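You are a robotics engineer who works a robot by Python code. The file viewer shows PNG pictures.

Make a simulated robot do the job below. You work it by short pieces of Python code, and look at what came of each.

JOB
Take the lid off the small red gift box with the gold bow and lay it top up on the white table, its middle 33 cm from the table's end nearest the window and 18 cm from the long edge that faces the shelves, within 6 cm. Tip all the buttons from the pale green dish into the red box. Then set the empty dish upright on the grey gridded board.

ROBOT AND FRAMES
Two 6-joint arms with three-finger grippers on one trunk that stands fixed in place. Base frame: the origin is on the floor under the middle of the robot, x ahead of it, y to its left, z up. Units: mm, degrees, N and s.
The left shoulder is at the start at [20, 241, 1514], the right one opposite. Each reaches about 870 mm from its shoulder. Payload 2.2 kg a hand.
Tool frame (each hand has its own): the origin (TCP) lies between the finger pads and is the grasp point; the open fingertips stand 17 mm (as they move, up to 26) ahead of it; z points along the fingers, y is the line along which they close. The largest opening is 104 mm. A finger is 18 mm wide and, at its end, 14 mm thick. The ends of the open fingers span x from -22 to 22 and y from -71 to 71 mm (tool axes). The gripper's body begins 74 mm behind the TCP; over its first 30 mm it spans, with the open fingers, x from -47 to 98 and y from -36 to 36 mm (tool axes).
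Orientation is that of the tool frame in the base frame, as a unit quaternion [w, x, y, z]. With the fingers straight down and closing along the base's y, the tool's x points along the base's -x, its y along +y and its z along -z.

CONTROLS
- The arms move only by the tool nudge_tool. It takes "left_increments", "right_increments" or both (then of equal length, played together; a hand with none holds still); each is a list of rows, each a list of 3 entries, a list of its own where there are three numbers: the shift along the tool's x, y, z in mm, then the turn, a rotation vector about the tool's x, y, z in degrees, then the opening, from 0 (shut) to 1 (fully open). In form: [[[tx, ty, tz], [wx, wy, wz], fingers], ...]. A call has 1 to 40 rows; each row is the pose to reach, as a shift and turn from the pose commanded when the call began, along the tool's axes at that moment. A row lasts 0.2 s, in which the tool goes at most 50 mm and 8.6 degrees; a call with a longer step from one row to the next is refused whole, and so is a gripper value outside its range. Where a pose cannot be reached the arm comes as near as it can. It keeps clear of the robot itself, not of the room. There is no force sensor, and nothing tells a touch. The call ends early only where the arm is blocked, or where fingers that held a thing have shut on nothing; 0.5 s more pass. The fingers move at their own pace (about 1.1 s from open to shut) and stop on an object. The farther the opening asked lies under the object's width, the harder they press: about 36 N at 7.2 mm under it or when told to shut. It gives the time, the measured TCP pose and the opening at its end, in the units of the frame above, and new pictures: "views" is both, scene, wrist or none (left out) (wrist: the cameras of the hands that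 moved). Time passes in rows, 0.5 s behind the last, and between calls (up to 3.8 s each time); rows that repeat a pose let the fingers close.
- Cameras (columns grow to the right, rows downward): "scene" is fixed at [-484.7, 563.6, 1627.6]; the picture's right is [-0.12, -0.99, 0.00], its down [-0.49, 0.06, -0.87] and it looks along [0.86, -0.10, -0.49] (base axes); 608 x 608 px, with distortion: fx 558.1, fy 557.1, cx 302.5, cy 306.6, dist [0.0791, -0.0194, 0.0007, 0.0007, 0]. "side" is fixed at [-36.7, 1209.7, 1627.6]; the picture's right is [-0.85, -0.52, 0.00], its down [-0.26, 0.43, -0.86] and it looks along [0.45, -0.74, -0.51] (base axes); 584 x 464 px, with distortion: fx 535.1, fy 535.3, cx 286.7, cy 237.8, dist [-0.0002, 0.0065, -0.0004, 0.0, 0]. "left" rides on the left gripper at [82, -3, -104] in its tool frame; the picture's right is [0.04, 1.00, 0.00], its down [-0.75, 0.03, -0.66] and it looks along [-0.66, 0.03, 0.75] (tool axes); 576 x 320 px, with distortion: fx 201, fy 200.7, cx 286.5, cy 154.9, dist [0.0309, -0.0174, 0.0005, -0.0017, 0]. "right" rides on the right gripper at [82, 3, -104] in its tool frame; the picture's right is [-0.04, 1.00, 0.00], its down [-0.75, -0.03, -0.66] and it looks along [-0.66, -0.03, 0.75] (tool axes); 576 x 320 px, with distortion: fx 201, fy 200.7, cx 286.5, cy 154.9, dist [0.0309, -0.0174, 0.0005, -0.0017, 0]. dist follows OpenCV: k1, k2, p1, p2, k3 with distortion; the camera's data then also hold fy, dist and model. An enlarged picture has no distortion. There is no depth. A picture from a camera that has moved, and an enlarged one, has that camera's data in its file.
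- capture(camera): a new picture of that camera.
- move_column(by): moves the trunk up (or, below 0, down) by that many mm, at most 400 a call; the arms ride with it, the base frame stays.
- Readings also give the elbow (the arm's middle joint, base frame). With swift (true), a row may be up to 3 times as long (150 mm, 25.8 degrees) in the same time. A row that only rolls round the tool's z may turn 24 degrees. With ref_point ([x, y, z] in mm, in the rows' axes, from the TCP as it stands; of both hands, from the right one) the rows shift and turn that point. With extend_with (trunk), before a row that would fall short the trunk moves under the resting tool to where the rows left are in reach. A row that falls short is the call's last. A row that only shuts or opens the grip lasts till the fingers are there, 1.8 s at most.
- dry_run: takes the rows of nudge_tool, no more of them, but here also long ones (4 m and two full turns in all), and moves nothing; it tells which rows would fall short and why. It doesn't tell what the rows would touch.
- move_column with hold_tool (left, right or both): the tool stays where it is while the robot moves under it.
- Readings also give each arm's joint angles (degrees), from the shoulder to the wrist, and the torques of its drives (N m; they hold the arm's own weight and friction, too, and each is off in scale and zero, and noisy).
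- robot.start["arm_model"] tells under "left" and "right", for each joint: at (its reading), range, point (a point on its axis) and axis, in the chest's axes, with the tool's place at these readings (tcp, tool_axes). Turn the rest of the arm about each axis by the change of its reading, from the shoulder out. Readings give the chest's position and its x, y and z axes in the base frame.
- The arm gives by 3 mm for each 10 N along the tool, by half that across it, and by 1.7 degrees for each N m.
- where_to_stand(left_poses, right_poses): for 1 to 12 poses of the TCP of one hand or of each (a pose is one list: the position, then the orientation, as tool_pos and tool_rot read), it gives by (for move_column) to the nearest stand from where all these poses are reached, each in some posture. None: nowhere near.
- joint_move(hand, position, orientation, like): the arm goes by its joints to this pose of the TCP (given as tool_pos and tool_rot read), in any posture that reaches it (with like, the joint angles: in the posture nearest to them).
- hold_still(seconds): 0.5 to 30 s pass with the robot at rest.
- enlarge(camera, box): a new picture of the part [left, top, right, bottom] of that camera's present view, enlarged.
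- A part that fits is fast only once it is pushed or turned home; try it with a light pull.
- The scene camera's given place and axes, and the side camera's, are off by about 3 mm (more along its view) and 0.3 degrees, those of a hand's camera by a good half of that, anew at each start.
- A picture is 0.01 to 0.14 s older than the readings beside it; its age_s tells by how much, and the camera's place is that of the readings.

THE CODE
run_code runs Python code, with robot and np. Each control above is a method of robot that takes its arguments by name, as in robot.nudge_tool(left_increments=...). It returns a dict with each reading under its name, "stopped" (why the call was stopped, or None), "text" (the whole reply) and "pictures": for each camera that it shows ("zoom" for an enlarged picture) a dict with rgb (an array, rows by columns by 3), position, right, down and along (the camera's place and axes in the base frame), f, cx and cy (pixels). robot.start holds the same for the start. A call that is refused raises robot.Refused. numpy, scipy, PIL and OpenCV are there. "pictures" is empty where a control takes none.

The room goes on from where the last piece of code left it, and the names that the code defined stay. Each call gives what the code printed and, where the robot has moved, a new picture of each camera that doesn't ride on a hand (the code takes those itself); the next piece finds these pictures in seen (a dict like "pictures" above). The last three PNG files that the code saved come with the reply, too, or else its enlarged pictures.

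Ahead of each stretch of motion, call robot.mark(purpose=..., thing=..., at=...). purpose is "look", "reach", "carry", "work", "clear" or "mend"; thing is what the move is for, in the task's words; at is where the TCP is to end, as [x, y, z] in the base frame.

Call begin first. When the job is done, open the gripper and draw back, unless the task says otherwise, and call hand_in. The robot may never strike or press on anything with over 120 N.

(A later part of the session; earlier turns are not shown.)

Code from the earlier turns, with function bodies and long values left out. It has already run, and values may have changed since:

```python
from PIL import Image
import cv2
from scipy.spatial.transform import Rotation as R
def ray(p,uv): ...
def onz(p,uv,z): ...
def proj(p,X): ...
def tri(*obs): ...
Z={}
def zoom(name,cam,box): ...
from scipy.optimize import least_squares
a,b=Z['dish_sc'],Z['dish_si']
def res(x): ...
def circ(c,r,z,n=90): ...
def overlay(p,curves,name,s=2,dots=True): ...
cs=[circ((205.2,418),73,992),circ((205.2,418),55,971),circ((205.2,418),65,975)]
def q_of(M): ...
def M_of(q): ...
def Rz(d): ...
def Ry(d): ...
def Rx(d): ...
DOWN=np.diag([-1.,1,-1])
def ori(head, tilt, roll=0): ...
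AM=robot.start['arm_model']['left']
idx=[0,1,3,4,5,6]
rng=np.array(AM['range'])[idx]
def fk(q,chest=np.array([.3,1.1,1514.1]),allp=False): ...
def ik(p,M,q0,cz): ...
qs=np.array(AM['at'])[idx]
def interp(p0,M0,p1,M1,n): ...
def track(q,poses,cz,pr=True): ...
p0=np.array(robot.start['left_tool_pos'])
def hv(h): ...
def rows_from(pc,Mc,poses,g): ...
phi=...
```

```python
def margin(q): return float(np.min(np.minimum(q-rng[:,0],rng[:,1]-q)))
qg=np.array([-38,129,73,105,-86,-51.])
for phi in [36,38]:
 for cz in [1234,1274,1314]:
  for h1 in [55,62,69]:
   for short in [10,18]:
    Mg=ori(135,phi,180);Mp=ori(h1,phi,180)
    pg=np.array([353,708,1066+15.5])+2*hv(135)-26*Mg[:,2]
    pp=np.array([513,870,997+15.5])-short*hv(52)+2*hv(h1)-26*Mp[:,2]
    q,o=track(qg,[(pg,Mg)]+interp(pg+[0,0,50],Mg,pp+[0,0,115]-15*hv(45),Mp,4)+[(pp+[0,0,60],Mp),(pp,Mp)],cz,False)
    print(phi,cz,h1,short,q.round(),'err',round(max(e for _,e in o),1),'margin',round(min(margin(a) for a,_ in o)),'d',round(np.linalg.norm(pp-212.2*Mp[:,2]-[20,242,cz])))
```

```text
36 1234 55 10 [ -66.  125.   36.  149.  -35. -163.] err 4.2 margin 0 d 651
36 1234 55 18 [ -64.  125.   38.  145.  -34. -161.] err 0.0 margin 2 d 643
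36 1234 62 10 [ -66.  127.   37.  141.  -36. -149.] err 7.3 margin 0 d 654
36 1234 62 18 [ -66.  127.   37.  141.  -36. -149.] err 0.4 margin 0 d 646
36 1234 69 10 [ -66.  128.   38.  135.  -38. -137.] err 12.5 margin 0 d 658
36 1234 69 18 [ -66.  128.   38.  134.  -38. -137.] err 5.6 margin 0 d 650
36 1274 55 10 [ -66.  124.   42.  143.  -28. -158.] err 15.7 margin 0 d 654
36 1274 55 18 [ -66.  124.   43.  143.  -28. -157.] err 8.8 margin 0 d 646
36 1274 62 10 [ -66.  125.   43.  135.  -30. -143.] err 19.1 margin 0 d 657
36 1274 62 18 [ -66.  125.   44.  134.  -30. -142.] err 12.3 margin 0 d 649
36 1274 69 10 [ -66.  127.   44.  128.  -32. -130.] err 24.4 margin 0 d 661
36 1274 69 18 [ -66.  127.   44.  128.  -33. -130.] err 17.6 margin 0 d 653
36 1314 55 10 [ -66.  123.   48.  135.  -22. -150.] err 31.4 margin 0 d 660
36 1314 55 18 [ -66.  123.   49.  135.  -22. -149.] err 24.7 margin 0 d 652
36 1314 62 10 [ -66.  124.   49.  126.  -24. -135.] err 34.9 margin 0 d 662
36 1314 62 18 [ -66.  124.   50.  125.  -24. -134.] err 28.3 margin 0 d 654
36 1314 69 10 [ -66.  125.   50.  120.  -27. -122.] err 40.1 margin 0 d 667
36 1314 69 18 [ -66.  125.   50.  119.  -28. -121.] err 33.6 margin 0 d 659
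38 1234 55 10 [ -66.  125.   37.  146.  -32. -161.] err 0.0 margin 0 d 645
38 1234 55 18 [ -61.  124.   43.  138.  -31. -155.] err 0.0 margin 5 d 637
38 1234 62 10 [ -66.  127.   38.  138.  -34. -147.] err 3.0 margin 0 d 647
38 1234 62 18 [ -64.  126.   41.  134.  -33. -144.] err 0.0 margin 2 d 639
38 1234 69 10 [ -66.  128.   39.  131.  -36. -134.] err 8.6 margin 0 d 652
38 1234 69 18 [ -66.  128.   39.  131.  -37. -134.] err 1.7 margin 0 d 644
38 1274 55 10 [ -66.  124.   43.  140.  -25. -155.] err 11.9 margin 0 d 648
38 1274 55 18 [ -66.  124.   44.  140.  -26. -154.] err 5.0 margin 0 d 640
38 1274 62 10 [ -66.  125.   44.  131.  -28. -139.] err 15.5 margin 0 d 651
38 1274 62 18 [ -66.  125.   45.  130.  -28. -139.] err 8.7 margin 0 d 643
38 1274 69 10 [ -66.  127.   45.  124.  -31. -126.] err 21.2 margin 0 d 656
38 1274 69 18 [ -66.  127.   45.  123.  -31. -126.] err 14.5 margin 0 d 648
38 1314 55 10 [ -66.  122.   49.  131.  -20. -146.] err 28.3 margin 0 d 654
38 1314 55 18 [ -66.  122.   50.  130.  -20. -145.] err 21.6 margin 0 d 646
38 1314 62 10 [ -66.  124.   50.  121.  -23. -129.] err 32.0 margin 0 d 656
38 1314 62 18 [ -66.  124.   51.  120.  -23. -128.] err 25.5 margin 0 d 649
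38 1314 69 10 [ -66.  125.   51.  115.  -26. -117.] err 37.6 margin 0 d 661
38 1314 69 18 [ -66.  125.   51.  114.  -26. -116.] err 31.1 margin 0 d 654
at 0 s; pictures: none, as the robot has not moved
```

```python
for phi in [36,38]:
 for cz in [1154,1174,1194]:
  for h1 in [60,66]:
   for short in [10,16]:
    Mg=ori(135,phi,180);Mp=ori(h1,phi,180)
    pg=np.array([353,708,1066+15.5])+2*hv(135)-26*Mg[:,2]
    pp=np.array([513,870,997+15.5])-short*hv(52)+2*hv(h1)-26*Mp[:,2]
    q,o=track(qg,[(pg,Mg)]+interp(pg+[0,0,50],Mg,pp+[0,0,115]-35*hv(45),Mp,4)+[(pp+[0,0,60]-10*hv(45),Mp),(pp,Mp)],cz,False)
    print(phi,cz,h1,short,q.round(),'err',round(max(e for _,e in o),1),'margin',round(min(margin(a) for a,_ in o)),'d',round(np.linalg.norm(pp-212.2*Mp[:,2]-[20,242,cz])))
```

```text
36 1154 60 10 [ -61.  128.   29.  145.  -46. -158.] err 0.0 margin 5 d 654
36 1154 60 16 [ -57.  127.   35.  138.  -45. -155.] err 0.0 margin 9 d 648
36 1154 66 10 [ -65.  130.   25.  144.  -49. -152.] err 0.0 margin 1 d 657
36 1154 66 16 [ -60.  129.   32.  138.  -47. -148.] err 0.0 margin 6 d 651
36 1174 60 10 [ -63.  128.   30.  145.  -44. -158.] err 0.0 margin 3 d 653
36 1174 60 16 [ -58.  127.   36.  139.  -42. -154.] err 0.0 margin 8 d 647
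36 1174 66 10 [ -66.  129.   27.  144.  -47. -150.] err 0.3 margin 0 d 656
36 1174 66 16 [ -62.  129.   33.  138.  -45. -147.] err 0.0 margin 4 d 650
36 1194 60 10 [ -65.  127.   31.  146.  -42. -157.] err 0.0 margin 1 d 652
36 1194 60 16 [ -61.  126.   36.  140.  -40. -153.] err 0.0 margin 5 d 646
36 1194 66 10 [ -66.  129.   30.  142.  -43. -148.] err 2.4 margin 0 d 656
36 1194 66 16 [ -64.  128.   33.  139.  -43. -146.] err 0.0 margin 2 d 650
38 1154 60 10 [ -57.  127.   35.  137.  -42. -153.] err 0.0 margin 9 d 647
38 1154 60 16 [ -53.  126.   40.  131.  -41. -150.] err 0.0 margin 13 d 641
38 1154 66 10 [ -60.  129.   32.  136.  -45. -146.] err 0.0 margin 6 d 651
38 1154 66 16 [ -56.  128.   37.  130.  -44. -142.] err 0.0 margin 10 d 645
38 1174 60 10 [ -59.  127.   36.  137.  -40. -152.] err 0.0 margin 7 d 646
38 1174 60 16 [ -55.  126.   41.  132.  -39. -149.] err 0.0 margin 11 d 640
38 1174 66 10 [ -62.  129.   33.  136.  -43. -145.] err 0.0 margin 4 d 650
38 1174 66 16 [ -58.  128.   38.  131.  -42. -141.] err 0.0 margin 8 d 644
38 1194 60 10 [ -61.  126.   37.  138.  -38. -152.] err 0.0 margin 5 d 646
38 1194 60 16 [ -58.  126.   41.  133.  -37. -148.] err 0.0 margin 8 d 640
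38 1194 66 10 [ -64.  128.   34.  137.  -41. -144.] err 0.0 margin 2 d 649
38 1194 66 16 [ -61.  128.   38.  131.  -40. -140.] err 0.0 margin 5 d 643
at 0 s; pictures: none, as the robot has not moved
```

```python
import time
AX=[np.array(AM['axis'][i])/np.linalg.norm(AM['axis'][i]) for i in idx];PT=[np.array(AM['point'][i]) for i in idx];AT=np.array(AM['at'])[idx]
KK=[np.array([[0,-a[2],a[1]],[a[2],0,-a[0]],[-a[1],a[0],0]]) for a in AX];K2=[k@k for k in KK]
TC=np.array(AM['tcp']);TA=np.array(AM['tool_axes']).T;I3=np.eye(3)
def fkj(q,cz):
    Rm=I3;t=np.array([.8,.7,cz-.7]);ps=[];ax=[]
    for k in range(6):
        ps.append(Rm@PT[k]+t);ax.append(Rm@AX[k]);th=np.radians(q[k]-AT[k])
        A=I3+np.sin(th)*KK[k]+(1-np.cos(th))*K2[k];t=t+Rm@(PT[k]-A@PT[k]);Rm=Rm@A
    p=Rm@TC+t;ax=np.array(ax);ps=np.array(ps)
    return p,Rm@TA,np.r_[np.cross(ax,p-ps).T,300*ax.T],ps
def ikf(p,M,q,cz,it=8):
    q=np.array(q,float)
    for _ in range(it):
        a,b,J,ps=fkj(q,cz);E=M@b.T
        e=np.r_[p-a,150*np.array([E[2,1]-E[1,2],E[0,2]-E[2,0],E[1,0]-E[0,1]])]
        n=np.linalg.norm(e)
        if n<.3:break
        dq=np.degrees(np.linalg.solve(J.T@J+25*np.eye(6),J.T@e));dq*=min(1,25/np.abs(dq).max())
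        q=np.clip(q+dq,rng[:,0],rng[:,1])
    return q,n,ps
def trk(q,poses,cz):
    m=99;tr=0;dm=0;mz=9999;s6=999
    for p,M in poses:
        q2,e,ps=ikf(p,M,q,cz)
        if e>1.5:return None
        tr+=np.abs(q2-q).sum();q=q2;m=min(m,margin(q));dm=max(dm,np.linalg.norm(ps[4]-ps[1]));mz=min(mz,ps[2][2],ps[4][2]);s6=min(s6,abs(q[4]))
    return q,m,tr,dm,mz,s6
DC=np.array([205.2,418,992.]);BC=np.array([353,708,1063.])
def dish_grip(al,roll,lean=24):
    # al: azimuth of grip from the dish's centre; roll 0: two fingers outside
    o=hv(al);z=-o*np.sin(np.radians(lean))+np.array([0,0,-1])*np.cos(np.radians(lean))
    y=o*np.cos(np.radians(lean))+np.array([0,0,-1])*np.sin(np.radians(lean))
    if roll:y=-y
    M=np.c_[np.cross(y,z),y,z];return 72*o-11*z,M
def pour_pose(g,lipaz,yaw,th,lip):
    e=hv(lipaz+yaw);Rm=R.from_rotvec(np.cross([0,0,1],e)*np.radians(th)).as_matrix()@Rz(yaw)
    return lip+Rm@(g[0]-73*hv(lipaz)),Rm@g[1]
Mp=ori(62,37,180);pp=np.array([513,870,997+15.5])-14*hv(52)-26*Mp[:,2]-80*Mp[:,2]
qp=ikf(pp,Mp,[-60,125,40,140,-35,-150],1174,30)[0];print(qp)
t0=time.time();out=[]
for cz in [1174,1300,1430]:
  st=pp+[0,0,cz-1174]
  for al in range(-180,180,30):
    for roll in [0,1]:
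        g=dish_grip(al,roll)
        r1=trk(qp,interp(st,Mp,DC+g[0]+[0,0,130],g[1],10)+[(DC+g[0]+[0,0,60],g[1]),(DC+g[0],g[1])],cz)
        if r1 is None:continue
        for be in [90,135,180,225,270]:
          for yaw in [-60,-30,0,30,60]:
            lip=BC+[0,0,40]
            ps=[(DC+g[0]+[0,0,110],g[1])];ps+=interp(*ps[0],*pour_pose(g,al+be,yaw,0,lip),5)
            ps+=[pour_pose(g,al+be,yaw,th,BC+[0,0,40-th/2]) for th in range(15,121,15)]
            r2=trk(r1[0],ps,cz)
            if r2 is None:continue
            out.append((round(min(r1[1],r2[1])),cz,al,roll,be,yaw,round(r1[2]),round(r2[2]),round(r2[3]),round(r2[4]),round(r2[5]),r1[0].round(),r2[0].round()))
print(time.time()-t0,len(out))
for o in sorted(out,key=lambda o:o[6]+2*o[7])[:70]:print(o)
```

```text
[ -31.6553278   122.5139456    59.15789609  105.16377848  -49.51230469
 -131.4515916 ]
0.6869306564331055 0
at 0 s; pictures: none, as the robot has not moved
```

```python
rs=np.random.default_rng(0)
def allik(p,M,cz,n=30):
    sol=[]
    for _ in range(n):
        q,e,ps=ikf(p,M,rs.uniform(rng[:,0],rng[:,1]),cz,30)
        if e<.5 and not any(np.abs(q-s[0]).max()<3 for s in sol):sol.append((q,ps))
    return sol
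for cz in [1174,1300,1430,1514]:
  for al in range(-180,180,30):
    g=dish_grip(al,0)
    s=allik(DC+g[0],g[1],cz,20)
    if s: print(cz,al,[(q.round().astype(int).tolist(),ps[2].round().astype(int).tolist()) for q,ps in s])
```

```text
1174 -30 [([-21, 145, 129, 127, -64, -88], [151, 436, 1426]), ([-21, 145, 129, -53, 64, 92], [150, 436, 1426])]
1174 0 [([-18, 126, 118, 125, -79, -67], [113, 518, 1357]), ([-18, 126, 118, -55, 79, 113], [112, 518, 1357])]
1300 0 [([-42, 131, 116, -59, 57, 113], [192, 501, 1448]), ([-42, 131, 116, 121, -57, -67], [192, 501, 1448])]
1300 30 [([-26, 101, 110, -70, 78, 136], [76, 579, 1345]), ([-26, 101, 110, 110, -78, -44], [76, 579, 1345]), ([-9, 79, 110, 95, -101, -39], [40, 579, 1230])]
1430 -90 [([-26, 6, 137, 160, 111, -5], [-100, 277, 1109])]
1430 30 [([-6, 52, 99, 67, -108, -51], [29, 513, 1218]), ([-65, 128, 99, 138, -40, -66], [224, 513, 1489]), ([-65, 128, 99, -42, 40, 115], [224, 513, 1489])]
1430 60 [([-31, 78, 99, 97, -72, -30], [11, 578, 1354]), ([-52, 102, 99, 122, -48, -39], [95, 578, 1449]), ([-52, 102, 99, -58, 48, 141], [94, 578, 1449]), ([-31, 78, 99, -83, 72, 150], [11, 578, 1354])]
1514 -150 [([-58, 36, 130, -4, -56, 155], [-199, 442, 1340])]
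1514 -120 [([-43, 13, 130, -14, -77, 161], [-188, 316, 1249])]
1514 -90 [([-28, 4, 123, 159, 96, 0], [-113, 266, 1197])]
1514 -60 [([-14, 8, 113, -13, -111, -152], [-31, 291, 1176])]
1514 30 [([-4, 41, 86, 52, -105, -61], [35, 467, 1253]), ([-4, 41, 86, -128, 105, 119], [35, 467, 1253])]
1514 60 [([-16, 54, 87, 75, -86, -37], [-7, 520, 1312])]
1514 90 [([-41, 71, 93, -81, 53, 164], [-31, 566, 1409]), ([-41, 71, 93, 99, -53, -16], [-31, 566, 1409])]
at 0 s; pictures: none, as the robot has not moved
```

```python
t0=time.time();out=[]
for cz in [1174,1240,1300]:
  for al in [-30,-15,0,15,30]:
    for roll in [0,1]:
        g=dish_grip(al,roll)
        q,e,_=ikf(DC+g[0],g[1],[-25,126,118,125,-70,-67+180*roll],cz,30)
        if e>1:continue
        for be in [90,120,150,180,210,240,270]:
          for yaw in range(-150,151,15):
            lip=BC+[0,0,40]
            ps=[(DC+g[0]+[0,0,110],g[1])];ps+=interp(*ps[0],*pour_pose(g,al+be,yaw,0,lip),8)
            ps+=[pour_pose(g,al+be,yaw,th,BC+[0,0,40-th/2]) for th in range(10,121,10)]
            r2=trk(q,ps,cz)
            if r2 is None:continue
            out.append((round(min(margin(q),r2[1])),cz,al,roll,be,yaw,round(r2[2]),round(r2[3]),round(r2[4]),round(r2[5]),q.round().astype(int).tolist(),r2[0].round().astype(int).tolist()))
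print(time.time()-t0,len(out))
for o in sorted(out,key=lambda o:o[6]-5*o[0])[:70]:print(o)
```

```text
15.771875619888306 8
(7, 1240, 0, 0, 270, -45, 899, 645, 1004, 66, [-29, 127, 118, 121, -69, -66], [-12, 50, 110, -69, -87, -77])
(7, 1240, 0, 1, 270, -45, 899, 645, 1004, 66, [-30, 127, 118, 121, -68, 114], [-12, 50, 110, -69, -87, 103])
(7, 1240, -15, 0, 270, -30, 906, 645, 1004, 66, [-32, 137, 123, 122, -61, -75], [-12, 50, 110, -69, -87, -77])
(7, 1240, -15, 1, 270, -30, 906, 645, 1004, 66, [-32, 137, 123, 122, -61, 105], [-12, 50, 110, -69, -87, 103])
(7, 1240, 15, 0, 270, -60, 922, 645, 1004, 66, [-24, 114, 115, 117, -78, -55], [-12, 50, 110, -69, -87, -77])
(7, 1240, 15, 1, 270, -60, 922, 645, 1004, 66, [-24, 114, 115, 118, -78, 125], [-12, 50, 110, -69, -87, 103])
(0, 1240, -30, 0, 270, -15, 929, 645, 1004, 66, [-33, 146, 129, 120, -54, -82], [-12, 50, 110, -69, -87, -77])
(0, 1240, -30, 1, 270, -15, 929, 645, 1004, 66, [-33, 146, 129, 120, -54, 98], [-12, 50, 110, -69, -87, 103])
at 0 s; pictures: none, as the robot has not moved
```

```python
t0=time.time();pours=[]
for cz in [1174,1280,1380,1460,1540]:
  for A in range(-180,180,20):
    g=dish_grip(A,0)
    seeds=allik(BC+[0,0,40]+g[0],g[1],cz,14)+allik(BC+[-40,-60,40]+g[0],g[1],cz,14)
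    for be in [90,120,150,180,210,240,270]:
        ps=[pour_pose(g,A+be,0,th,BC+[0,0,40-th/2]) for th in range(0,111,10)]
        done=[]
        for s,_ in seeds:
          for roll in [0,1]:
            pr=[(p,M@Rz(180*roll)) for p,M in ps]
            s2=s.copy()
            if roll:s2[5]+=-180 if s[5]>0 else 180
            q,e,_=ikf(*pr[0],s2,cz,20)
            if e>1 or any(np.abs(q-d).max()<3 for d in done):continue
            done.append(q)
            r2=trk(q,pr,cz)
            if r2:pours.append((round(r2[1]),cz,A,roll,be,round(r2[2]),round(r2[3]),round(r2[4]),round(r2[5]),q.round().astype(int).tolist(),r2[0].round().astype(int).tolist()))
print(time.time()-t0,len(pours))
for o in sorted(pours,key=lambda o:o[5]-5*o[0])[:90]:print(o)
```

```text
12.569430112838745 2
(25, 1540, -60, 1, 270, 494, 643, 1047, 54, [41, 36, 39, 3, -88, 4], [-10, 26, 67, -103, -64, 147])
(14, 1460, -60, 1, 270, 482, 618, 1047, 63, [40, 40, 53, 6, -101, 2], [-19, 34, 88, -88, -65, 132])
at 0 s; pictures: none, as the robot has not moved
```

```python
import math
def rz(a):c,s=math.cos(a),math.sin(a);return np.array([[c,-s,0],[s,c,0],[0,0,1]])
def ry(a):c,s=math.cos(a),math.sin(a);return np.array([[c,0,s],[0,1,0],[-s,0,c]])
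def rx(a):c,s=math.cos(a),math.sin(a);return np.array([[1,0,0],[0,c,-s],[0,s,c]])
Rz=lambda d:rz(math.radians(d));Ry=lambda d:ry(math.radians(d));Rx=lambda d:rx(math.radians(d))
UA=np.array([30.6,0,-343.2]);FA=np.array([-30.5,0,-316.8]);L1=np.linalg.norm(UA);L2=np.linalg.norm(FA);OFF=math.atan2(30.6,343.2)+math.atan2(30.5,316.8)
def aik(p,M,cz,sb,wb):
    S=np.array([20.3,241.6,cz-.4]);W=p-212.2*M[:,2];w=W-S;d=np.linalg.norm(w)
    c=(d*d-L1*L1-L2*L2)/(2*L1*L2)
    if abs(c)>1:return None
    j4=math.acos(c)+OFF;a=UA+ry(-j4)@FA
    s=w[1]/-a[2]
    if abs(s)>1:return None
    j2=math.asin(s);j2=math.pi-j2 if sb else j2
    b=rx(j2)@a;j1=math.atan2(w[2],w[0])-math.atan2(b[2],b[0]);j1=(j1+math.radians(128))%(2*math.pi)-math.radians(128)
    R2=ry(-j1)@rx(j2);E=(R2@ry(-j4)).T@M@DOWN
    be=math.acos(max(-1,min(1,E[2,2])))*wb
    j5=math.atan2(wb*E[1,2],wb*E[0,2]);j7=math.atan2(wb*E[2,1],-wb*E[2,0])
    return np.degrees([j1,j2,j4,j5,-be,j7]),S+R2@UA,W,d
print(aik(p0,DOWN,1514.1,1,1))
def pour_pose2(g0,be,e,th,lip): # g0: grip with azimuth 0; be: lip azimuth on the dish; e: heading of the lip
    Rm=Rz(e)@Ry(th)@Rz(-be)
    return lip+Rm@(g0[0]-73*hv(be)),Rm@g0[1]
def atrk(poses,cz,sb,wb):
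    Q=[];mz=1e9;dm=0
    for p,M in poses:
        r=aik(p,M,cz,sb,wb)
        if r is None or margin(r[0])<0:return None
        if Q and np.abs(r[0]-Q[-1]).max()>60:return None
        Q.append(r[0]);mz=min(mz,r[1][2],r[2][2]);dm=max(dm,r[3])
    Q=np.array(Q)
    return Q,min(min(margin(q) for q in Q),np.abs(Q[:,1]-90).min(),Q[:,2].min()-20),np.abs(np.diff(Q,axis=0)).sum(),dm,mz
t0=time.time();pours=[]
ths=np.arange(10,116,15)
for be in range(120,241,20):
  for roll in [0,1]:
    g0=dish_grip(0,roll)
    for e0 in range(-180,180,15):
      for de in range(-120,121,20):
        ps=[pour_pose2(g0,be,e0+de*(th-10)/105,th,BC+[0,0,30-th*.4]) for th in ths]
        for cz in [1174,1280,1380,1460,1540]:
          for sb in [0,1]:
            for wb in [1,-1]:
                r=atrk(ps,cz,sb,wb)
                if r and r[4]>1080:pours.append((round(r[1]),cz,be,roll,e0,de,sb,wb,round(r[2]),round(r[3]),round(r[4]),r[0][0].round().astype(int).tolist(),r[0][-1].round().astype(int).tolist()))
print(time.time()-t0,len(pours))
for sb in [0,1]:
  print(sb)
  for o in sorted([o for o in pours if o[6]==sb],key=lambda o:o[8]-8*min(o[0],20)+abs(o[5]))[:35]:print(o)
```

```text
(array([ -4.75296203, 115.47213236, 100.19839445, 114.34891565,
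       -80.94189213,   9.31515426]), array([  63.02492918,  551.43909659, 1658.25765165]), array([ 378.2,  527.9, 1620.8]), np.float64(470.67027737047516))
2.8817317485809326 120
0
(13, 1460, 180, 0, -45, -60, 0, 1, 333, 649, 1175, [4, 77, 34, 93, -84, -11], [-19, 46, 110, -48, -89, 5])
(18, 1540, 180, 0, 90, 80, 0, -1, 376, 635, 1175, [-5, 56, 99, -138, 92, 7], [-31, 61, 44, 23, 73, -44])
(20, 1540, 240, 1, -165, 40, 0, 1, 465, 642, 1101, [42, 36, 40, 6, -86, 21], [-3, 23, 74, -84, -75, 149])
(1, 1460, 200, 0, -30, -40, 0, 1, 327, 653, 1166, [13, 74, 30, 84, -91, -17], [28, 25, 59, -71, -105, -18])
(1, 1460, 200, 1, -30, -40, 0, 1, 327, 653, 1166, [13, 74, 30, 84, -91, 163], [28, 25, 59, -71, -105, 162])
(20, 1540, 240, 1, -165, 60, 0, 1, 459, 642, 1101, [42, 36, 40, 6, -86, 21], [18, 19, 49, -84, -88, 149])
(16, 1460, 240, 1, -165, 60, 0, 1, 436, 618, 1101, [42, 40, 53, 8, -99, 20], [12, 23, 71, -79, -90, 132])
(11, 1380, 240, 0, -150, 60, 0, 1, 402, 648, 1101, [61, 40, 35, -3, -102, -156], [26, 25, 65, -80, -100, -58])
(11, 1380, 240, 1, -150, 60, 0, 1, 402, 648, 1101, [61, 40, 35, -3, -102, 24], [26, 25, 65, -80, -100, 122])
(11, 1380, 240, 0, -150, 40, 0, 1, 424, 648, 1087, [61, 40, 35, -3, -102, -156], [6, 30, 91, -72, -90, -61])
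(11, 1380, 240, 1, -150, 40, 0, 1, 424, 648, 1087, [61, 40, 35, -3, -102, 24], [6, 30, 91, -72, -90, 119])
(24, 1540, 240, 1, -180, 60, 0, 1, 477, 598, 1101, [28, 39, 62, 13, -91, 14], [2, 22, 69, -84, -78, 148])
(4, 1460, 180, 0, -45, -40, 0, 1, 371, 649, 1169, [4, 77, 34, 93, -84, -11], [2, 32, 95, -60, -97, -6])
(9, 1540, 180, 0, 105, 60, 0, -1, 394, 654, 1175, [9, 46, 88, -148, 101, 11], [-16, 58, 29, 6, 83, -36])
(16, 1460, 240, 1, -165, 40, 0, 1, 471, 618, 1101, [42, 40, 53, 8, -99, 20], [-7, 30, 92, -74, -78, 135])
(11, 1540, 200, 0, -15, -60, 0, 1, 427, 648, 1166, [-27, 79, 48, 118, -66, 1], [26, 21, 48, -71, -99, -5])
(12, 1460, 240, 0, -165, 60, 0, 1, 436, 618, 1101, [42, 40, 53, 8, -99, -160], [12, 23, 71, -79, -90, -48])
(13, 1540, 240, 0, -165, 40, 0, 1, 465, 642, 1101, [42, 36, 40, 6, -86, -159], [-3, 23, 74, -84, -75, -31])
(3, 1460, 200, 0, -30, -60, 0, 1, 366, 653, 1165, [13, 74, 30, 84, -91, -17], [8, 28, 87, -65, -96, -23])
(3, 1460, 200, 1, -30, -60, 0, 1, 366, 653, 1165, [13, 74, 30, 84, -91, 163], [8, 28, 87, -65, -96, 157])
(12, 1460, 240, 0, -165, 40, 0, 1, 471, 618, 1101, [42, 40, 53, 8, -99, -160], [-7, 30, 92, -74, -78, -45])
(13, 1540, 240, 0, -165, 60, 0, 1, 459, 642, 1101, [42, 36, 40, 6, -86, -159], [18, 19, 49, -84, -88, -31])
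(18, 1540, 240, 1, -180, 80, 0, 1, 485, 644, 1101, [28, 39, 62, 13, -91, 14], [25, 19, 38, -84, -90, 152])
(25, 1540, 240, 1, 165, 80, 0, 1, 504, 592, 1101, [16, 43, 77, 21, -90, 7], [7, 21, 64, -84, -81, 147])
(13, 1540, 240, 0, -165, 20, 0, 1, 516, 642, 1101, [42, 36, 40, 6, -86, -159], [-20, 31, 85, -86, -63, -19])
(15, 1540, 240, 1, -180, 40, 0, 1, 515, 598, 1101, [28, 39, 62, 13, -91, 14], [-16, 29, 83, -85, -66, 157])
(14, 1540, 180, 0, 75, 100, 0, -1, 451, 638, 1175, [-25, 76, 106, -126, 71, 7], [-40, 63, 55, 36, 66, -53])
(6, 1540, 180, 0, -30, -40, 0, 1, 448, 624, 1175, [-36, 83, 50, 127, -57, 3], [18, 22, 62, -68, -99, 8])
(13, 1460, 240, 1, -180, 80, 0, 1, 469, 592, 1101, [30, 43, 71, 17, -102, 14], [17, 23, 64, -80, -93, 133])
(7, 1540, 180, 0, -30, -60, 0, 1, 443, 624, 1175, [-36, 83, 50, 127, -57, 3], [-2, 27, 86, -64, -88, 6])
(5, 1460, 200, 0, -30, -80, 0, 1, 408, 657, 1166, [13, 74, 30, 84, -91, -17], [-12, 39, 105, -54, -87, -17])
(5, 1460, 200, 1, -30, -80, 0, 1, 408, 657, 1166, [13, 74, 30, 84, -91, 163], [-12, 39, 105, -54, -87, 163])
(11, 1540, 240, 1, -165, 20, 0, 1, 516, 642, 1101, [42, 36, 40, 6, -86, 21], [-20, 31, 85, -86, -63, 161])
(6, 1380, 240, 0, -165, 60, 0, 1, 437, 605, 1089, [47, 43, 59, 8, -109, -163], [11, 28, 86, -74, -92, -61])
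(6, 1380, 240, 1, -165, 60, 0, 1, 437, 605, 1089, [47, 43, 59, 8, -109, 17], [11, 28, 86, -74, -92, 119])
1
(3, 1174, 180, 0, -45, -20, 1, 1, 255, 655, 1175, [-13, 108, 28, 124, -102, -10], [-40, 144, 93, 71, -111, 45])
(3, 1174, 180, 1, -45, -20, 1, -1, 255, 655, 1175, [-13, 108, 28, -56, 102, -10], [-40, 144, 93, -109, 111, 45])
(1, 1174, 160, 0, -60, 0, 1, 1, 318, 649, 1166, [-3, 105, 34, 116, -99, -3], [-36, 141, 101, 67, -114, 66])
(1, 1174, 160, 1, -60, 0, 1, -1, 318, 649, 1166, [-3, 105, 34, -64, 99, -3], [-36, 141, 101, -113, 114, 66])
(0, 1174, 180, 0, -45, -40, 1, 1, 288, 655, 1175, [-13, 108, 28, 124, -102, -10], [-23, 128, 116, 43, -115, 41])
(0, 1174, 180, 1, -45, -40, 1, -1, 288, 655, 1175, [-13, 108, 28, -56, 102, -10], [-23, 128, 116, -137, 115, 41])
(1, 1280, 120, 0, 75, -120, 1, -1, 311, 595, 1101, [-35, 132, 81, -55, 80, 39], [-62, 146, 96, -106, 113, -57])
(1, 1280, 120, 1, 75, -120, 1, 1, 311, 595, 1101, [-35, 132, 81, 125, -80, 39], [-62, 146, 96, 74, -113, -57])
(3, 1174, 240, 0, -165, 60, 1, 1, 508, 618, 1101, [-42, 140, 53, 130, -79, -153], [-43, 140, 105, 49, -112, 0])
(3, 1174, 240, 1, -165, 60, 1, -1, 508, 618, 1101, [-42, 140, 53, -50, 79, -153], [-43, 140, 105, -131, 112, 0])
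(4, 1174, 240, 0, -180, 80, 1, 1, 506, 573, 1101, [-30, 137, 71, 120, -74, -156], [-46, 143, 99, 55, -111, -1])
(4, 1174, 240, 1, -180, 80, 1, -1, 506, 573, 1101, [-30, 137, 71, -60, 74, -156], [-46, 143, 99, -125, 111, -1])
(3, 1280, 240, 0, -150, 40, 1, 1, 576, 646, 1101, [-63, 139, 36, 141, -78, -146], [-60, 142, 103, 50, -109, 16])
(3, 1280, 240, 1, -150, 40, 1, -1, 576, 646, 1101, [-63, 139, 36, -39, 78, -146], [-60, 142, 103, -130, 109, 16])
(2, 1280, 240, 0, -165, 60, 1, 1, 558, 603, 1101, [-49, 137, 60, 128, -67, -146], [-62, 145, 98, 57, -107, 15])
(2, 1280, 240, 1, -165, 60, 1, -1, 558, 603, 1101, [-49, 137, 60, -52, 67, -146], [-62, 145, 98, -123, 107, 15])
(2, 1174, 240, 0, 165, 100, 1, 1, 528, 528, 1101, [-18, 131, 85, 111, -72, -161], [-50, 145, 92, 61, -110, -2])
(2, 1174, 240, 1, 165, 100, 1, -1, 528, 528, 1101, [-18, 131, 85, -69, 72, -161], [-50, 145, 92, -119, 110, -2])
(-1, 1174, 240, 0, -150, 40, 1, 1, 565, 661, 1101, [-62, 142, 19, 143, -93, -155], [-40, 136, 110, 41, -114, -1])
(-1, 1174, 240, 1, -150, 40, 1, -1, 565, 661, 1101, [-62, 142, 19, -37, 93, -155], [-40, 136, 110, -139, 114, -1])
(2, 1174, 200, 0, 165, 120, 1, 1, 667, 643, 1166, [-47, 142, 43, 141, -88, -150], [-42, 145, 91, 69, -109, 27])
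(2, 1174, 200, 1, 165, 120, 1, -1, 667, 643, 1166, [-47, 142, 43, -39, 88, -150], [-42, 145, 91, -111, 109, 27])
at 0 s; pictures: none, as the robot has not moved
```

```python
for phi in [34,36,38]:
 for cz in [1214,1254,1294]:
  for h1 in [52,60,68]:
   for short in [12]:
    Mg=ori(135,phi,180);Mp=ori(h1,phi,180)
    pg=np.array([353,708,1066+15.5])+2*hv(135)-26*Mg[:,2]
    pp=np.array([513,870,997+15.5])-short*hv(52)+2*hv(h1)-26*Mp[:,2]
    s=''
    for p,M in [(pg-80*Mg[:,2],Mg),(pg+[0,0,45],Mg),(pp+[0,0,110]-45*hv(45),Mp),(pp,Mp)]:
        r=aik(p,M,cz,0,1)
        s+=' '+(str(r[0].round().astype(int).tolist())+str(round(r[3])) if r else 'None')
    print(phi,cz,h1,s,r[1].round() if r else '')
```

```text
34 1214 52  [66, 43, 66, -26, -138, -106]586 [58, 51, 70, -15, -137, -102]577 [63, 59, 52, 21, -91, -170]620 [67, 54, 28, 16, -70, -175]655 [ 219.  519. 1165.]
34 1214 60  [66, 43, 66, -26, -138, -106]586 [58, 51, 70, -15, -137, -102]577 [65, 57, 51, 14, -92, -163]621 [70, 52, 26, 8, -70, -166]657 [ 229.  512. 1169.]
34 1214 68  [66, 43, 66, -26, -138, -106]586 [58, 51, 70, -15, -137, -102]577 [68, 54, 49, 6, -93, -157]626 [76, 49, 18, -2, -67, -157]661 [ 244.  503. 1191.]
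34 1254 52  [59, 45, 69, -18, -137, -99]578 [51, 52, 72, -6, -135, -94]571 [54, 61, 55, 27, -87, -166]614 [63, 54, 26, 18, -65, -174]657 [ 216.  518. 1189.]
34 1254 60  [59, 45, 69, -18, -137, -99]578 [51, 52, 72, -6, -135, -94]571 [57, 59, 54, 20, -89, -159]616 [66, 52, 24, 10, -65, -165]658 [ 228.  510. 1195.]
34 1254 68  [59, 45, 69, -18, -137, -99]578 [51, 52, 72, -6, -135, -94]571 [60, 56, 52, 12, -91, -153]620 None 
34 1294 52  [52, 46, 71, -11, -135, -93]573 [45, 53, 73, 1, -133, -88]567 [46, 63, 56, 32, -83, -163]611 [63, 52, 20, 19, -58, -175]661 [ 221.  513. 1225.]
34 1294 60  [52, 46, 71, -11, -135, -93]573 [45, 53, 73, 1, -133, -88]567 [49, 60, 55, 24, -85, -156]613 [67, 50, 16, 9, -57, -166]662 [ 234.  506. 1236.]
34 1294 68  [52, 46, 71, -11, -135, -93]573 [45, 53, 73, 1, -133, -88]567 [53, 57, 53, 16, -87, -150]617 None 
36 1214 52  [65, 42, 66, -29, -137, -107]586 [58, 50, 70, -18, -136, -103]576 [59, 61, 56, 24, -90, -168]612 [61, 55, 34, 20, -70, -172]649 [ 207.  523. 1146.]
36 1214 60  [65, 42, 66, -29, -137, -107]586 [58, 50, 70, -18, -136, -103]576 [62, 58, 55, 16, -91, -161]614 [64, 53, 33, 12, -71, -164]650 [ 219.  516. 1149.]
36 1214 68  [65, 42, 66, -29, -137, -107]586 [58, 50, 70, -18, -136, -103]576 [65, 55, 53, 8, -93, -155]619 [68, 50, 28, 3, -70, -155]655 [ 235.  506. 1161.]
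36 1254 52  [58, 44, 69, -21, -137, -100]579 [51, 52, 72, -9, -135, -96]571 [50, 63, 58, 30, -85, -164]607 [57, 55, 33, 22, -65, -172]650 [ 204.  521. 1171.]
36 1254 60  [58, 44, 69, -21, -137, -100]579 [51, 52, 72, -9, -135, -96]571 [53, 60, 57, 22, -88, -157]609 [60, 52, 31, 14, -66, -162]652 [ 216.  514. 1174.]
36 1254 68  [58, 44, 69, -21, -137, -100]579 [51, 52, 72, -9, -135, -96]571 [56, 57, 55, 13, -90, -151]613 [65, 50, 26, 4, -66, -154]657 [ 233.  504. 1187.]
36 1294 52  [52, 45, 71, -15, -135, -94]574 [45, 52, 73, -2, -133, -89]567 [42, 64, 59, 34, -81, -160]604 [55, 53, 29, 23, -60, -172]655 [ 206.  517. 1202.]
36 1294 60  [52, 45, 71, -15, -135, -94]574 [45, 52, 73, -2, -133, -89]567 [46, 61, 59, 26, -84, -153]606 [58, 51, 27, 14, -60, -162]656 [ 218.  510. 1205.]
36 1294 68  [52, 45, 71, -15, -135, -94]574 [45, 52, 73, -2, -133, -89]567 [49, 58, 56, 17, -86, -147]611 [65, 49, 19, 3, -59, -153]661 [ 238.  500. 1225.]
38 1214 52  [65, 41, 66, -32, -136, -108]586 [58, 49, 70, -21, -136, -105]576 [56, 63, 59, 27, -88, -165]605 [56, 56, 39, 22, -69, -170]642 [ 196.  527. 1134.]
38 1214 60  [65, 41, 66, -32, -136, -108]586 [58, 49, 70, -21, -136, -105]576 [58, 59, 58, 18, -90, -159]607 [59, 54, 38, 14, -71, -161]644 [ 209.  519. 1135.]
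38 1214 68  [65, 41, 66, -32, -136, -108]586 [58, 49, 70, -21, -136, -105]576 [61, 56, 56, 9, -92, -153]612 [63, 51, 34, 5, -71, -153]649 [ 226.  509. 1144.]
38 1254 52  [58, 43, 69, -25, -136, -101]579 [51, 51, 72, -12, -135, -97]570 [46, 65, 61, 32, -83, -161]600 [52, 56, 38, 24, -65, -169]644 [ 192.  525. 1159.]
38 1254 60  [58, 43, 69, -25, -136, -101]579 [51, 51, 72, -12, -135, -97]570 [49, 61, 60, 24, -86, -155]601 [55, 53, 37, 16, -66, -160]646 [ 205.  517. 1160.]
38 1254 68  [58, 43, 69, -25, -136, -101]579 [51, 51, 72, -12, -135, -97]570 [53, 58, 58, 14, -89, -149]607 [59, 51, 32, 6, -67, -152]651 [ 223.  507. 1169.]
38 1294 52  [52, 43, 70, -18, -135, -95]575 [45, 51, 73, -6, -133, -91]568 [38, 66, 62, 36, -78, -157]597 [50, 54, 34, 25, -59, -169]649 [ 193.  520. 1188.]
38 1294 60  [52, 43, 70, -18, -135, -95]575 [45, 51, 73, -6, -133, -91]568 [42, 62, 61, 27, -82, -151]599 [53, 52, 33, 16, -61, -159]650 [ 206.  512. 1190.]
38 1294 68  [52, 43, 70, -18, -135, -95]575 [45, 51, 73, -6, -133, -91]568 [46, 58, 59, 18, -85, -145]604 [58, 49, 28, 6, -61, -151]655 [ 225.  502. 1201.]
at 0 s; pictures: none, as the robot has not moved
```

```python
ST={'p':p0.copy(),'M':DOWN.copy(),'g':1.0,'last':robot.start}
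def ease(n): t=np.arange(1,n+1)/n;return t*t*(3-2*t)
def seg(pa,Ma,pb,Mb,n):
    rv=R.from_matrix(Mb@Ma.T).as_rotvec()
    return [(pa+(pb-pa)*t,R.from_rotvec(rv*t).as_matrix()@Ma) for t in ease(n)]
def rep(r):
    ST['last']=r
    p=np.array(r['left_tool_pos']);M=M_of(r['left_tool_rot'])
    print('t',r['time'],'stopped',r['stopped'],'pos',p,'err',(p-ST['p']).round(1),np.degrees(R.from_matrix(M@ST['M'].T).as_rotvec()).round(2),'w',r['left_gripper_width'],'q',r['left_joint angles'],'tq',r['left_joint torques'],'chest',r['chest position'])
def play(poses,g,views='none'):
    rows=rows_from(ST['p'],ST['M'],poses,g)
    r=robot.nudge_tool(left_increments=rows,views=views)
    ST['p'],ST['M']=poses[-1][0].copy(),poses[-1][1].copy();ST['g']=rows[-1][2]
    rep(r)
    if r['stopped']:print(r['text'])
    return r
def dry(poses,g):
    t=robot.dry_run(left_increments=rows_from(ST['p'],ST['M'],poses,g))['text'];print(t);return t.startswith('every row')
phi=37
Mg=ori(135,phi,180)
pg=np.array([353,708,1066+15.5])+2*hv(135)-26*Mg[:,2]
print(pg)
n=12
ps=seg(ST['p'],ST['M'],pg+[0,0,330+45],Mg,n);gs=1+(0.38-1)*ease(n)
if dry(ps,gs):
    robot.mark(purpose='reach',thing='lid of the red gift box',at=(pg+[0,0,45]).round().tolist())
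    r=play(ps,gs,'wrist')
    Image.fromarray(r['pictures']['left']['rgb']).resize((1152,640),Image.LANCZOS).save('l1.png');L1P=r['pictures']['left']
```

```text
[ 362.65002102  698.34997898 1102.26452326]
every row is in reach
t 3.1 stopped None pos [ 362.7  698.4 1477.1] err [ 0.   0.1 -0.2] [ 0.05 -0.03 -0.04] w 40.0 q [-29.3, 131.8, 0.0, 67.7, 105.8, -95.1, -59.5] tq [11.1, 13.48, -0.63, -8.98, -0.55, -0.48, 0.04] chest [0.2, 1.0, 1514.1]
at 3 s; pictures: scene, side, l1.png
```

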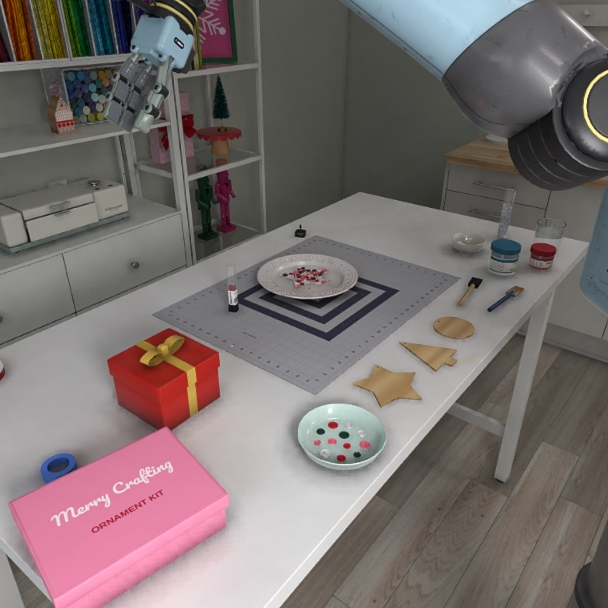

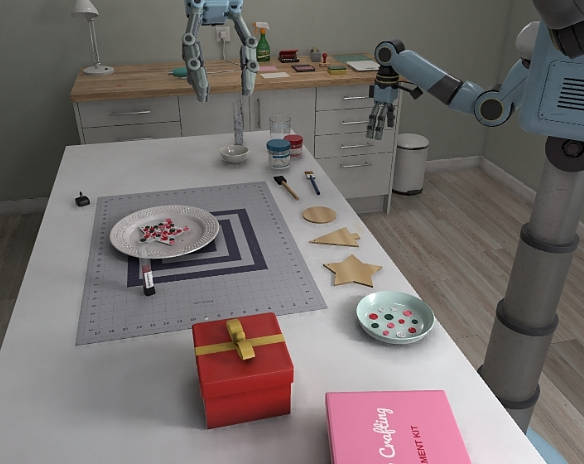

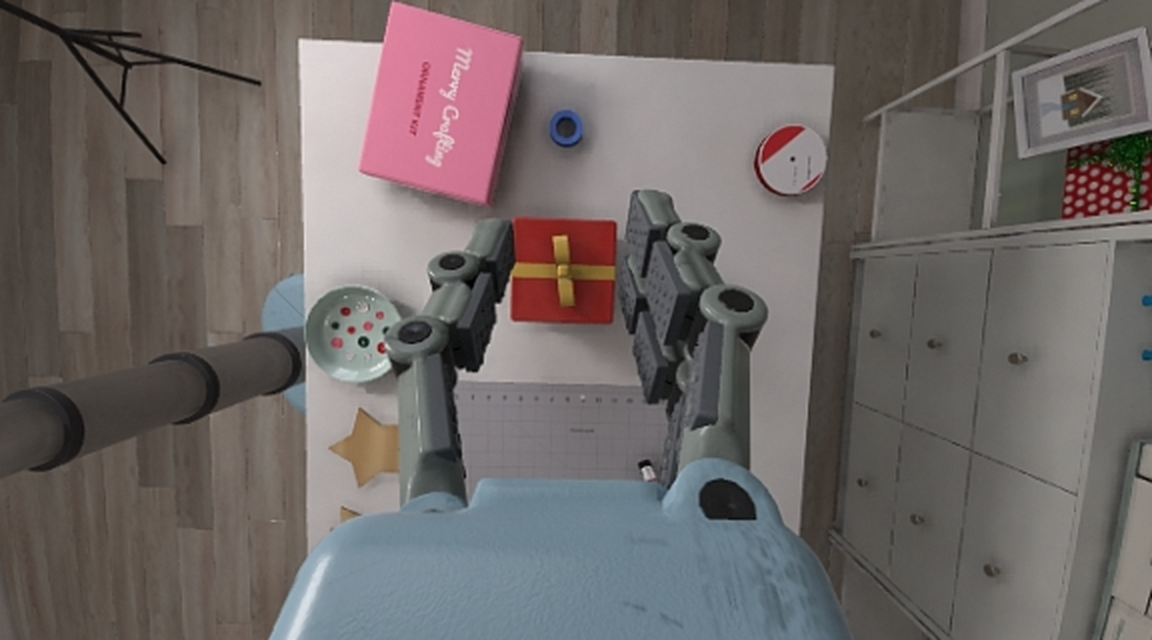

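```python
for uv in [(299,39),(834,65),(803,500),(307,500)]:
    X=onz(L1P,((uv[0]-.5)/2,(uv[1]-.5)/2),968);print(X.round(),round((X[0]+X[1])/2**.5),round((X[1]-X[0])/2**.5))
zoom('hi_box','left',[235,95,335,175]);zoom('hi_dish','left',[130,135,230,200])
r=robot.move_column(by=-330);ST['p']=ST['p']+[0,0,-330];rep(r);print(r['text'])
zoom('k1','left',[200,60,380,200]);zoom('k2','scene',[115,270,235,390]);zoom('k3','side',[180,260,300,370])
```

```text
[-167.  659.  968.] 348 584
[ 404. 1230.  968.] 1155 584
[897. 739. 968.] 1157 -112
[334. 160. 968.] 349 -123
hi_box (320, 576, 3) {'position': array([ 359.3,  696.6, 1608.4]), 'right': array([0.6848, 0.7282, 0.0266]), 'down': array([ 0.7253, -0.6847,  0.0714]), 'along': array([ 0.0702, -0.0296, -0.9971]), 'f': 804.1, 'cx': 293.6, 'cy': 239.4, 'age_s': 0.038}
hi_dish (320, 576, 3) {'position': array([ 359.3,  696.6, 1608.4]), 'right': array([0.6848, 0.7282, 0.0266]), 'down': array([ 0.7253, -0.6847,  0.0714]), 'along': array([ 0.0702, -0.0296, -0.9971]), 'f': 992.5, 'cx': 806.8, 'cy': 97.8, 'age_s': 0.038}
t 7.7 stopped None pos [ 361.   699.3 1148.4] err [-1.7  1.   1.1] [ 0.25 -0.12 -0.1 ] w 40.6 q [-20.1, 128.5, 0.0, 72.3, 101.5, -97.4, -57.7] tq [9.99, 13.59, -0.66, -7.45, -0.57, -0.52, 0.05] chest [18.6, -1.0, 1183.6]
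time: 7.7
left_tool_pos: [361.0, 699.3, 1148.4]
left_tool_rot: [-0.293, 0.363, 0.876, 0.124]
left_gripper_width: 40.6
left_joint angles: [-20.1, 128.5, 0.0, 72.3, 101.5, -97.4, -57.7]
left_joint torques: [9.99, 13.59, -0.66, -7.45, -0.57, -0.52, 0.05]
left_elbow: [155.1, 508.7, 1366.1]
right_tool_pos: [514.5, -241.6, 778.7]
right_tool_rot: [-0.004, 0.0, 1.0, 0.0]
right_gripper_width: 104.1
right_joint angles: [29.7, 0.0, 0.0, 88.7, 0.0, -115.0, 0.0]
right_joint torques: [15.01, -1.36, -0.39, 8.48, -0.11, 0.25, 0.16]
right_elbow: [215.5, -242.9, 891.1]
trunk travel left (down, up): [-376.0, 366.0]
chest position: [18.6, -1.0, 1183.6]
chest axes: [[0.9977, 0.0, -0.0682], [0.0, 1.0, -0.0002], [0.0682, 0.0002, 0.9977]]
k1 (320, 576, 3) {'position': array([ 357.1,  697.5, 1280. ]), 'right': array([0.6834, 0.7295, 0.0292]), 'down': array([ 0.7266, -0.6835,  0.0705]), 'along': array([ 0.0713, -0.027 , -0.9971]), 'f': 460.8, 'cx': 279.5, 'cy': 216.5, 'age_s': 0.025}
k2 (608, 608, 3) {'position': array([-484.7,  563.6, 1627.6]), 'right': array([-0.1158, -0.9933,  0.    ]), 'down': array([-0.4897,  0.0571, -0.87  ]), 'along': array([ 0.8641, -0.1007, -0.4931]), 'f': 2828.8, 'cx': 946.1, 'cy': 185.7, 'age_s': 0.047}
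k3 (462, 584, 3) {'position': array([ -36.7, 1209.7, 1627.6]), 'right': array([-0.8538, -0.5206,  0.    ]), 'down': array([-0.2629,  0.4312, -0.8631]), 'along': array([ 0.4493, -0.7369, -0.505 ]), 'f': 2247.5, 'cx': 488.0, 'cy': -93.3, 'age_s': 0.028}
at 8 s; pictures: scene, side, k1.png, k2.png, k3.png
```

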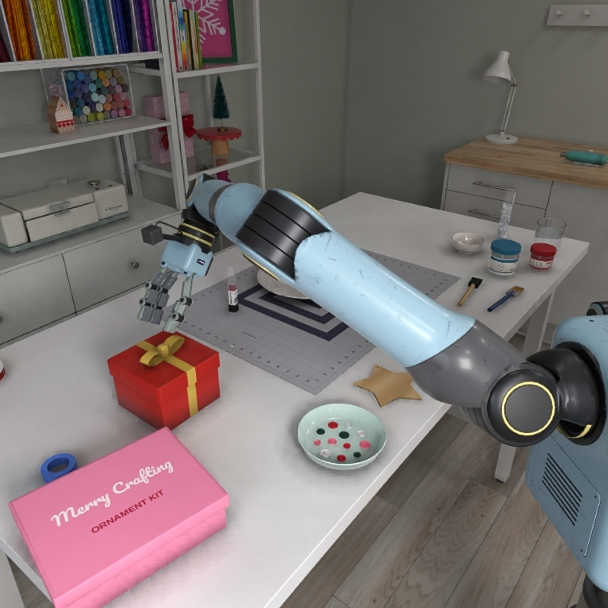

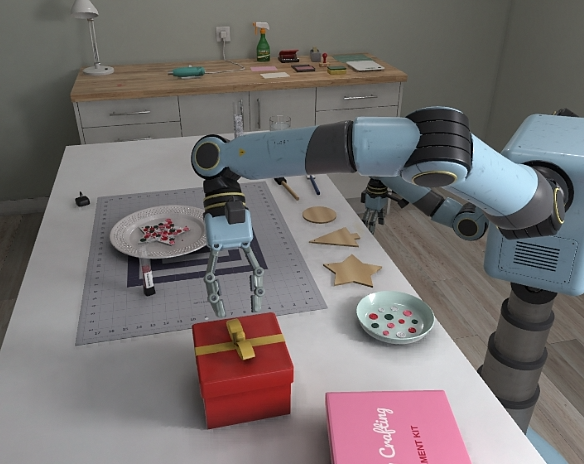

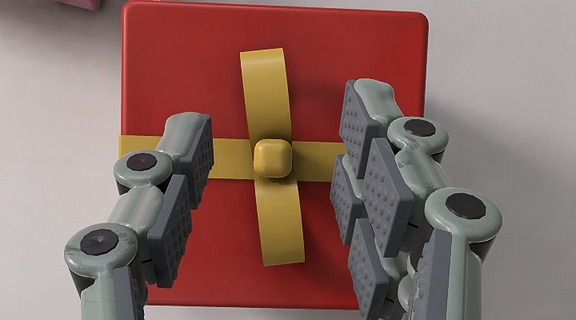

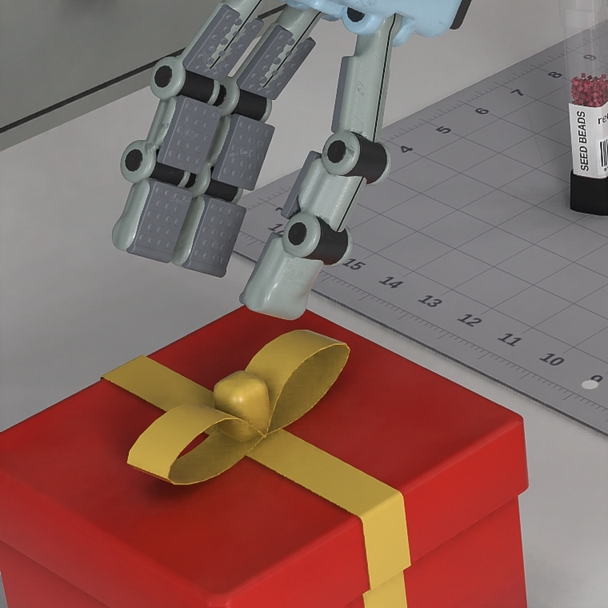

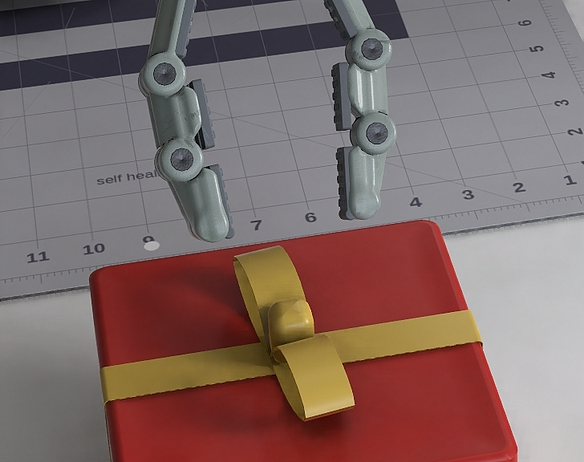

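```python
k1,k2,k3=Z['k1'],Z['k2'],Z['k3']
pc=np.array(ST['last']['left_tool_pos']);Mc=M_of(ST['last']['left_tool_rot'])
def T(X):return (Mc.T@(X-pc)).round(1)
for nm,obs in [('f joint',[(k1,(420,128)),(k2,(134,160)),(k3,(181,159))]),('t joint',[(k1,(141,162)),(k2,(297,233)),(k3,(374,132))]),('f joint2',[(k1,(466,205)),(k2,(164,76)),(k3,(163,75))]),('t joint2',[(k1,(99,241)),(k2,(336,151)),(k3,(372,47))]),
   ('f pad up corner',[(k1,(346,82)),(k2,(134,254)),(k3,(231,238))]),('knot top',[(k1,(273,159)),(k2,(240,382)),(k3,(291,309))])]:
    X,e=tri(*obs);X2,e2=tri(*obs[1:]);print(nm,X,e,T(X),'|',X2,e2,T(X2))
for z in [1062,1064,1066]:
    cs=[onz(k1,uv,z) for uv in [(123,0),(429,12)]];print(z,cs,np.linalg.norm(cs[0]-cs[1]))
for z in [1086,1090]:print([onz(k1,uv,z).round(1) for uv in [(273,159),(254,159),(292,159),(273,140),(273,178)]])
# fingertip outline, predicted
def tool_pts(L):return np.array([pc+Mc@np.array(x,float) for x in L])
cv=[tool_pts([(x0,y,-3),(x0,y,26),(x1,y,26),(x1,y,-3),(x0,y,-3)]) for x0,x1,y in [(-22,-4,20.3),(4,22,20.3),(-9,9,-20.3)]]
overlay(k1,cv,'o1.png',2,False);overlay(k2,cv,'o2.png',2,False);overlay(k3,cv,'o3.png',2,False)
```

```text
f joint [ 373.5  736.8 1166. ] [2.0, 1.9, 0.9] [24.7 35.4 -3.2] | [ 372.8  738.2 1167. ] [0.8, 0.8] [26.5 35.9 -3.1]
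t joint [ 331.5  680.3 1159. ] [2.6, 1.9, 1.4] [ 12.4 -34.3  -4.1] | [ 331.9  681.9 1158.8] [0.8, 0.8] [ 12.9 -32.8  -3.5]
f joint2 [ 388.   725.7 1189.3] [1.9, 1.7, 0.7] [ 24.3  37.9 -32.7] | [ 387.4  727.1 1190.3] [0.4, 0.4] [ 26.   38.5 -32.6]
t joint2 [ 342.   666.1 1183.1] [2.1, 1.9, 0.7] [ 13.  -36.7 -33.9] | [ 341.7  667.4 1183.1] [0.8, 0.8] [ 13.9 -36.  -33.2]
f pad up corner [ 352.3  737.7 1141.7] [2.4, 1.5, 1.4] [22.5 20.9 25.5] | [ 352.8  739.1 1142.1] [0.7, 0.7] [23.2 22.3 25.6]
knot top [ 351.7  708.7 1089.3] [2.1, 2.1, 0.8] [-25.1  -0.2  55.1] | [ 351.1  710.3 1090.1] [0.9, 0.9] [-23.4   0.5  55.4]
1062 [array([ 251.84891832,  707.21950967, 1062.        ]), array([ 350.80102522,  807.25990336, 1062.        ])] 140.71105085480968
1064 [array([ 252.81452457,  707.13033985, 1064.        ]), array([ 350.85881398,  806.25293177, 1064.        ])] 139.42012378274723
1066 [array([ 253.78013082,  707.04117004, 1066.        ]), array([ 350.91660274,  805.24596018, 1066.        ])] 138.12919671068477
[array([ 351.5,  706.8, 1086. ]), array([ 346.1,  701. , 1086. ]), array([ 356.9,  712.6, 1086. ]), array([ 345.8,  712.1, 1086. ]), array([ 357.3,  701.3, 1086. ])]
[array([ 351.6,  706.6, 1090. ]), array([ 346.3,  700.9, 1090. ]), array([ 356.9,  712.3, 1090. ]), array([ 346. ,  711.8, 1090. ]), array([ 357.3,  701.3, 1090. ])]
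at 8 s; pictures: o1.png, o2.png, o3.png
```

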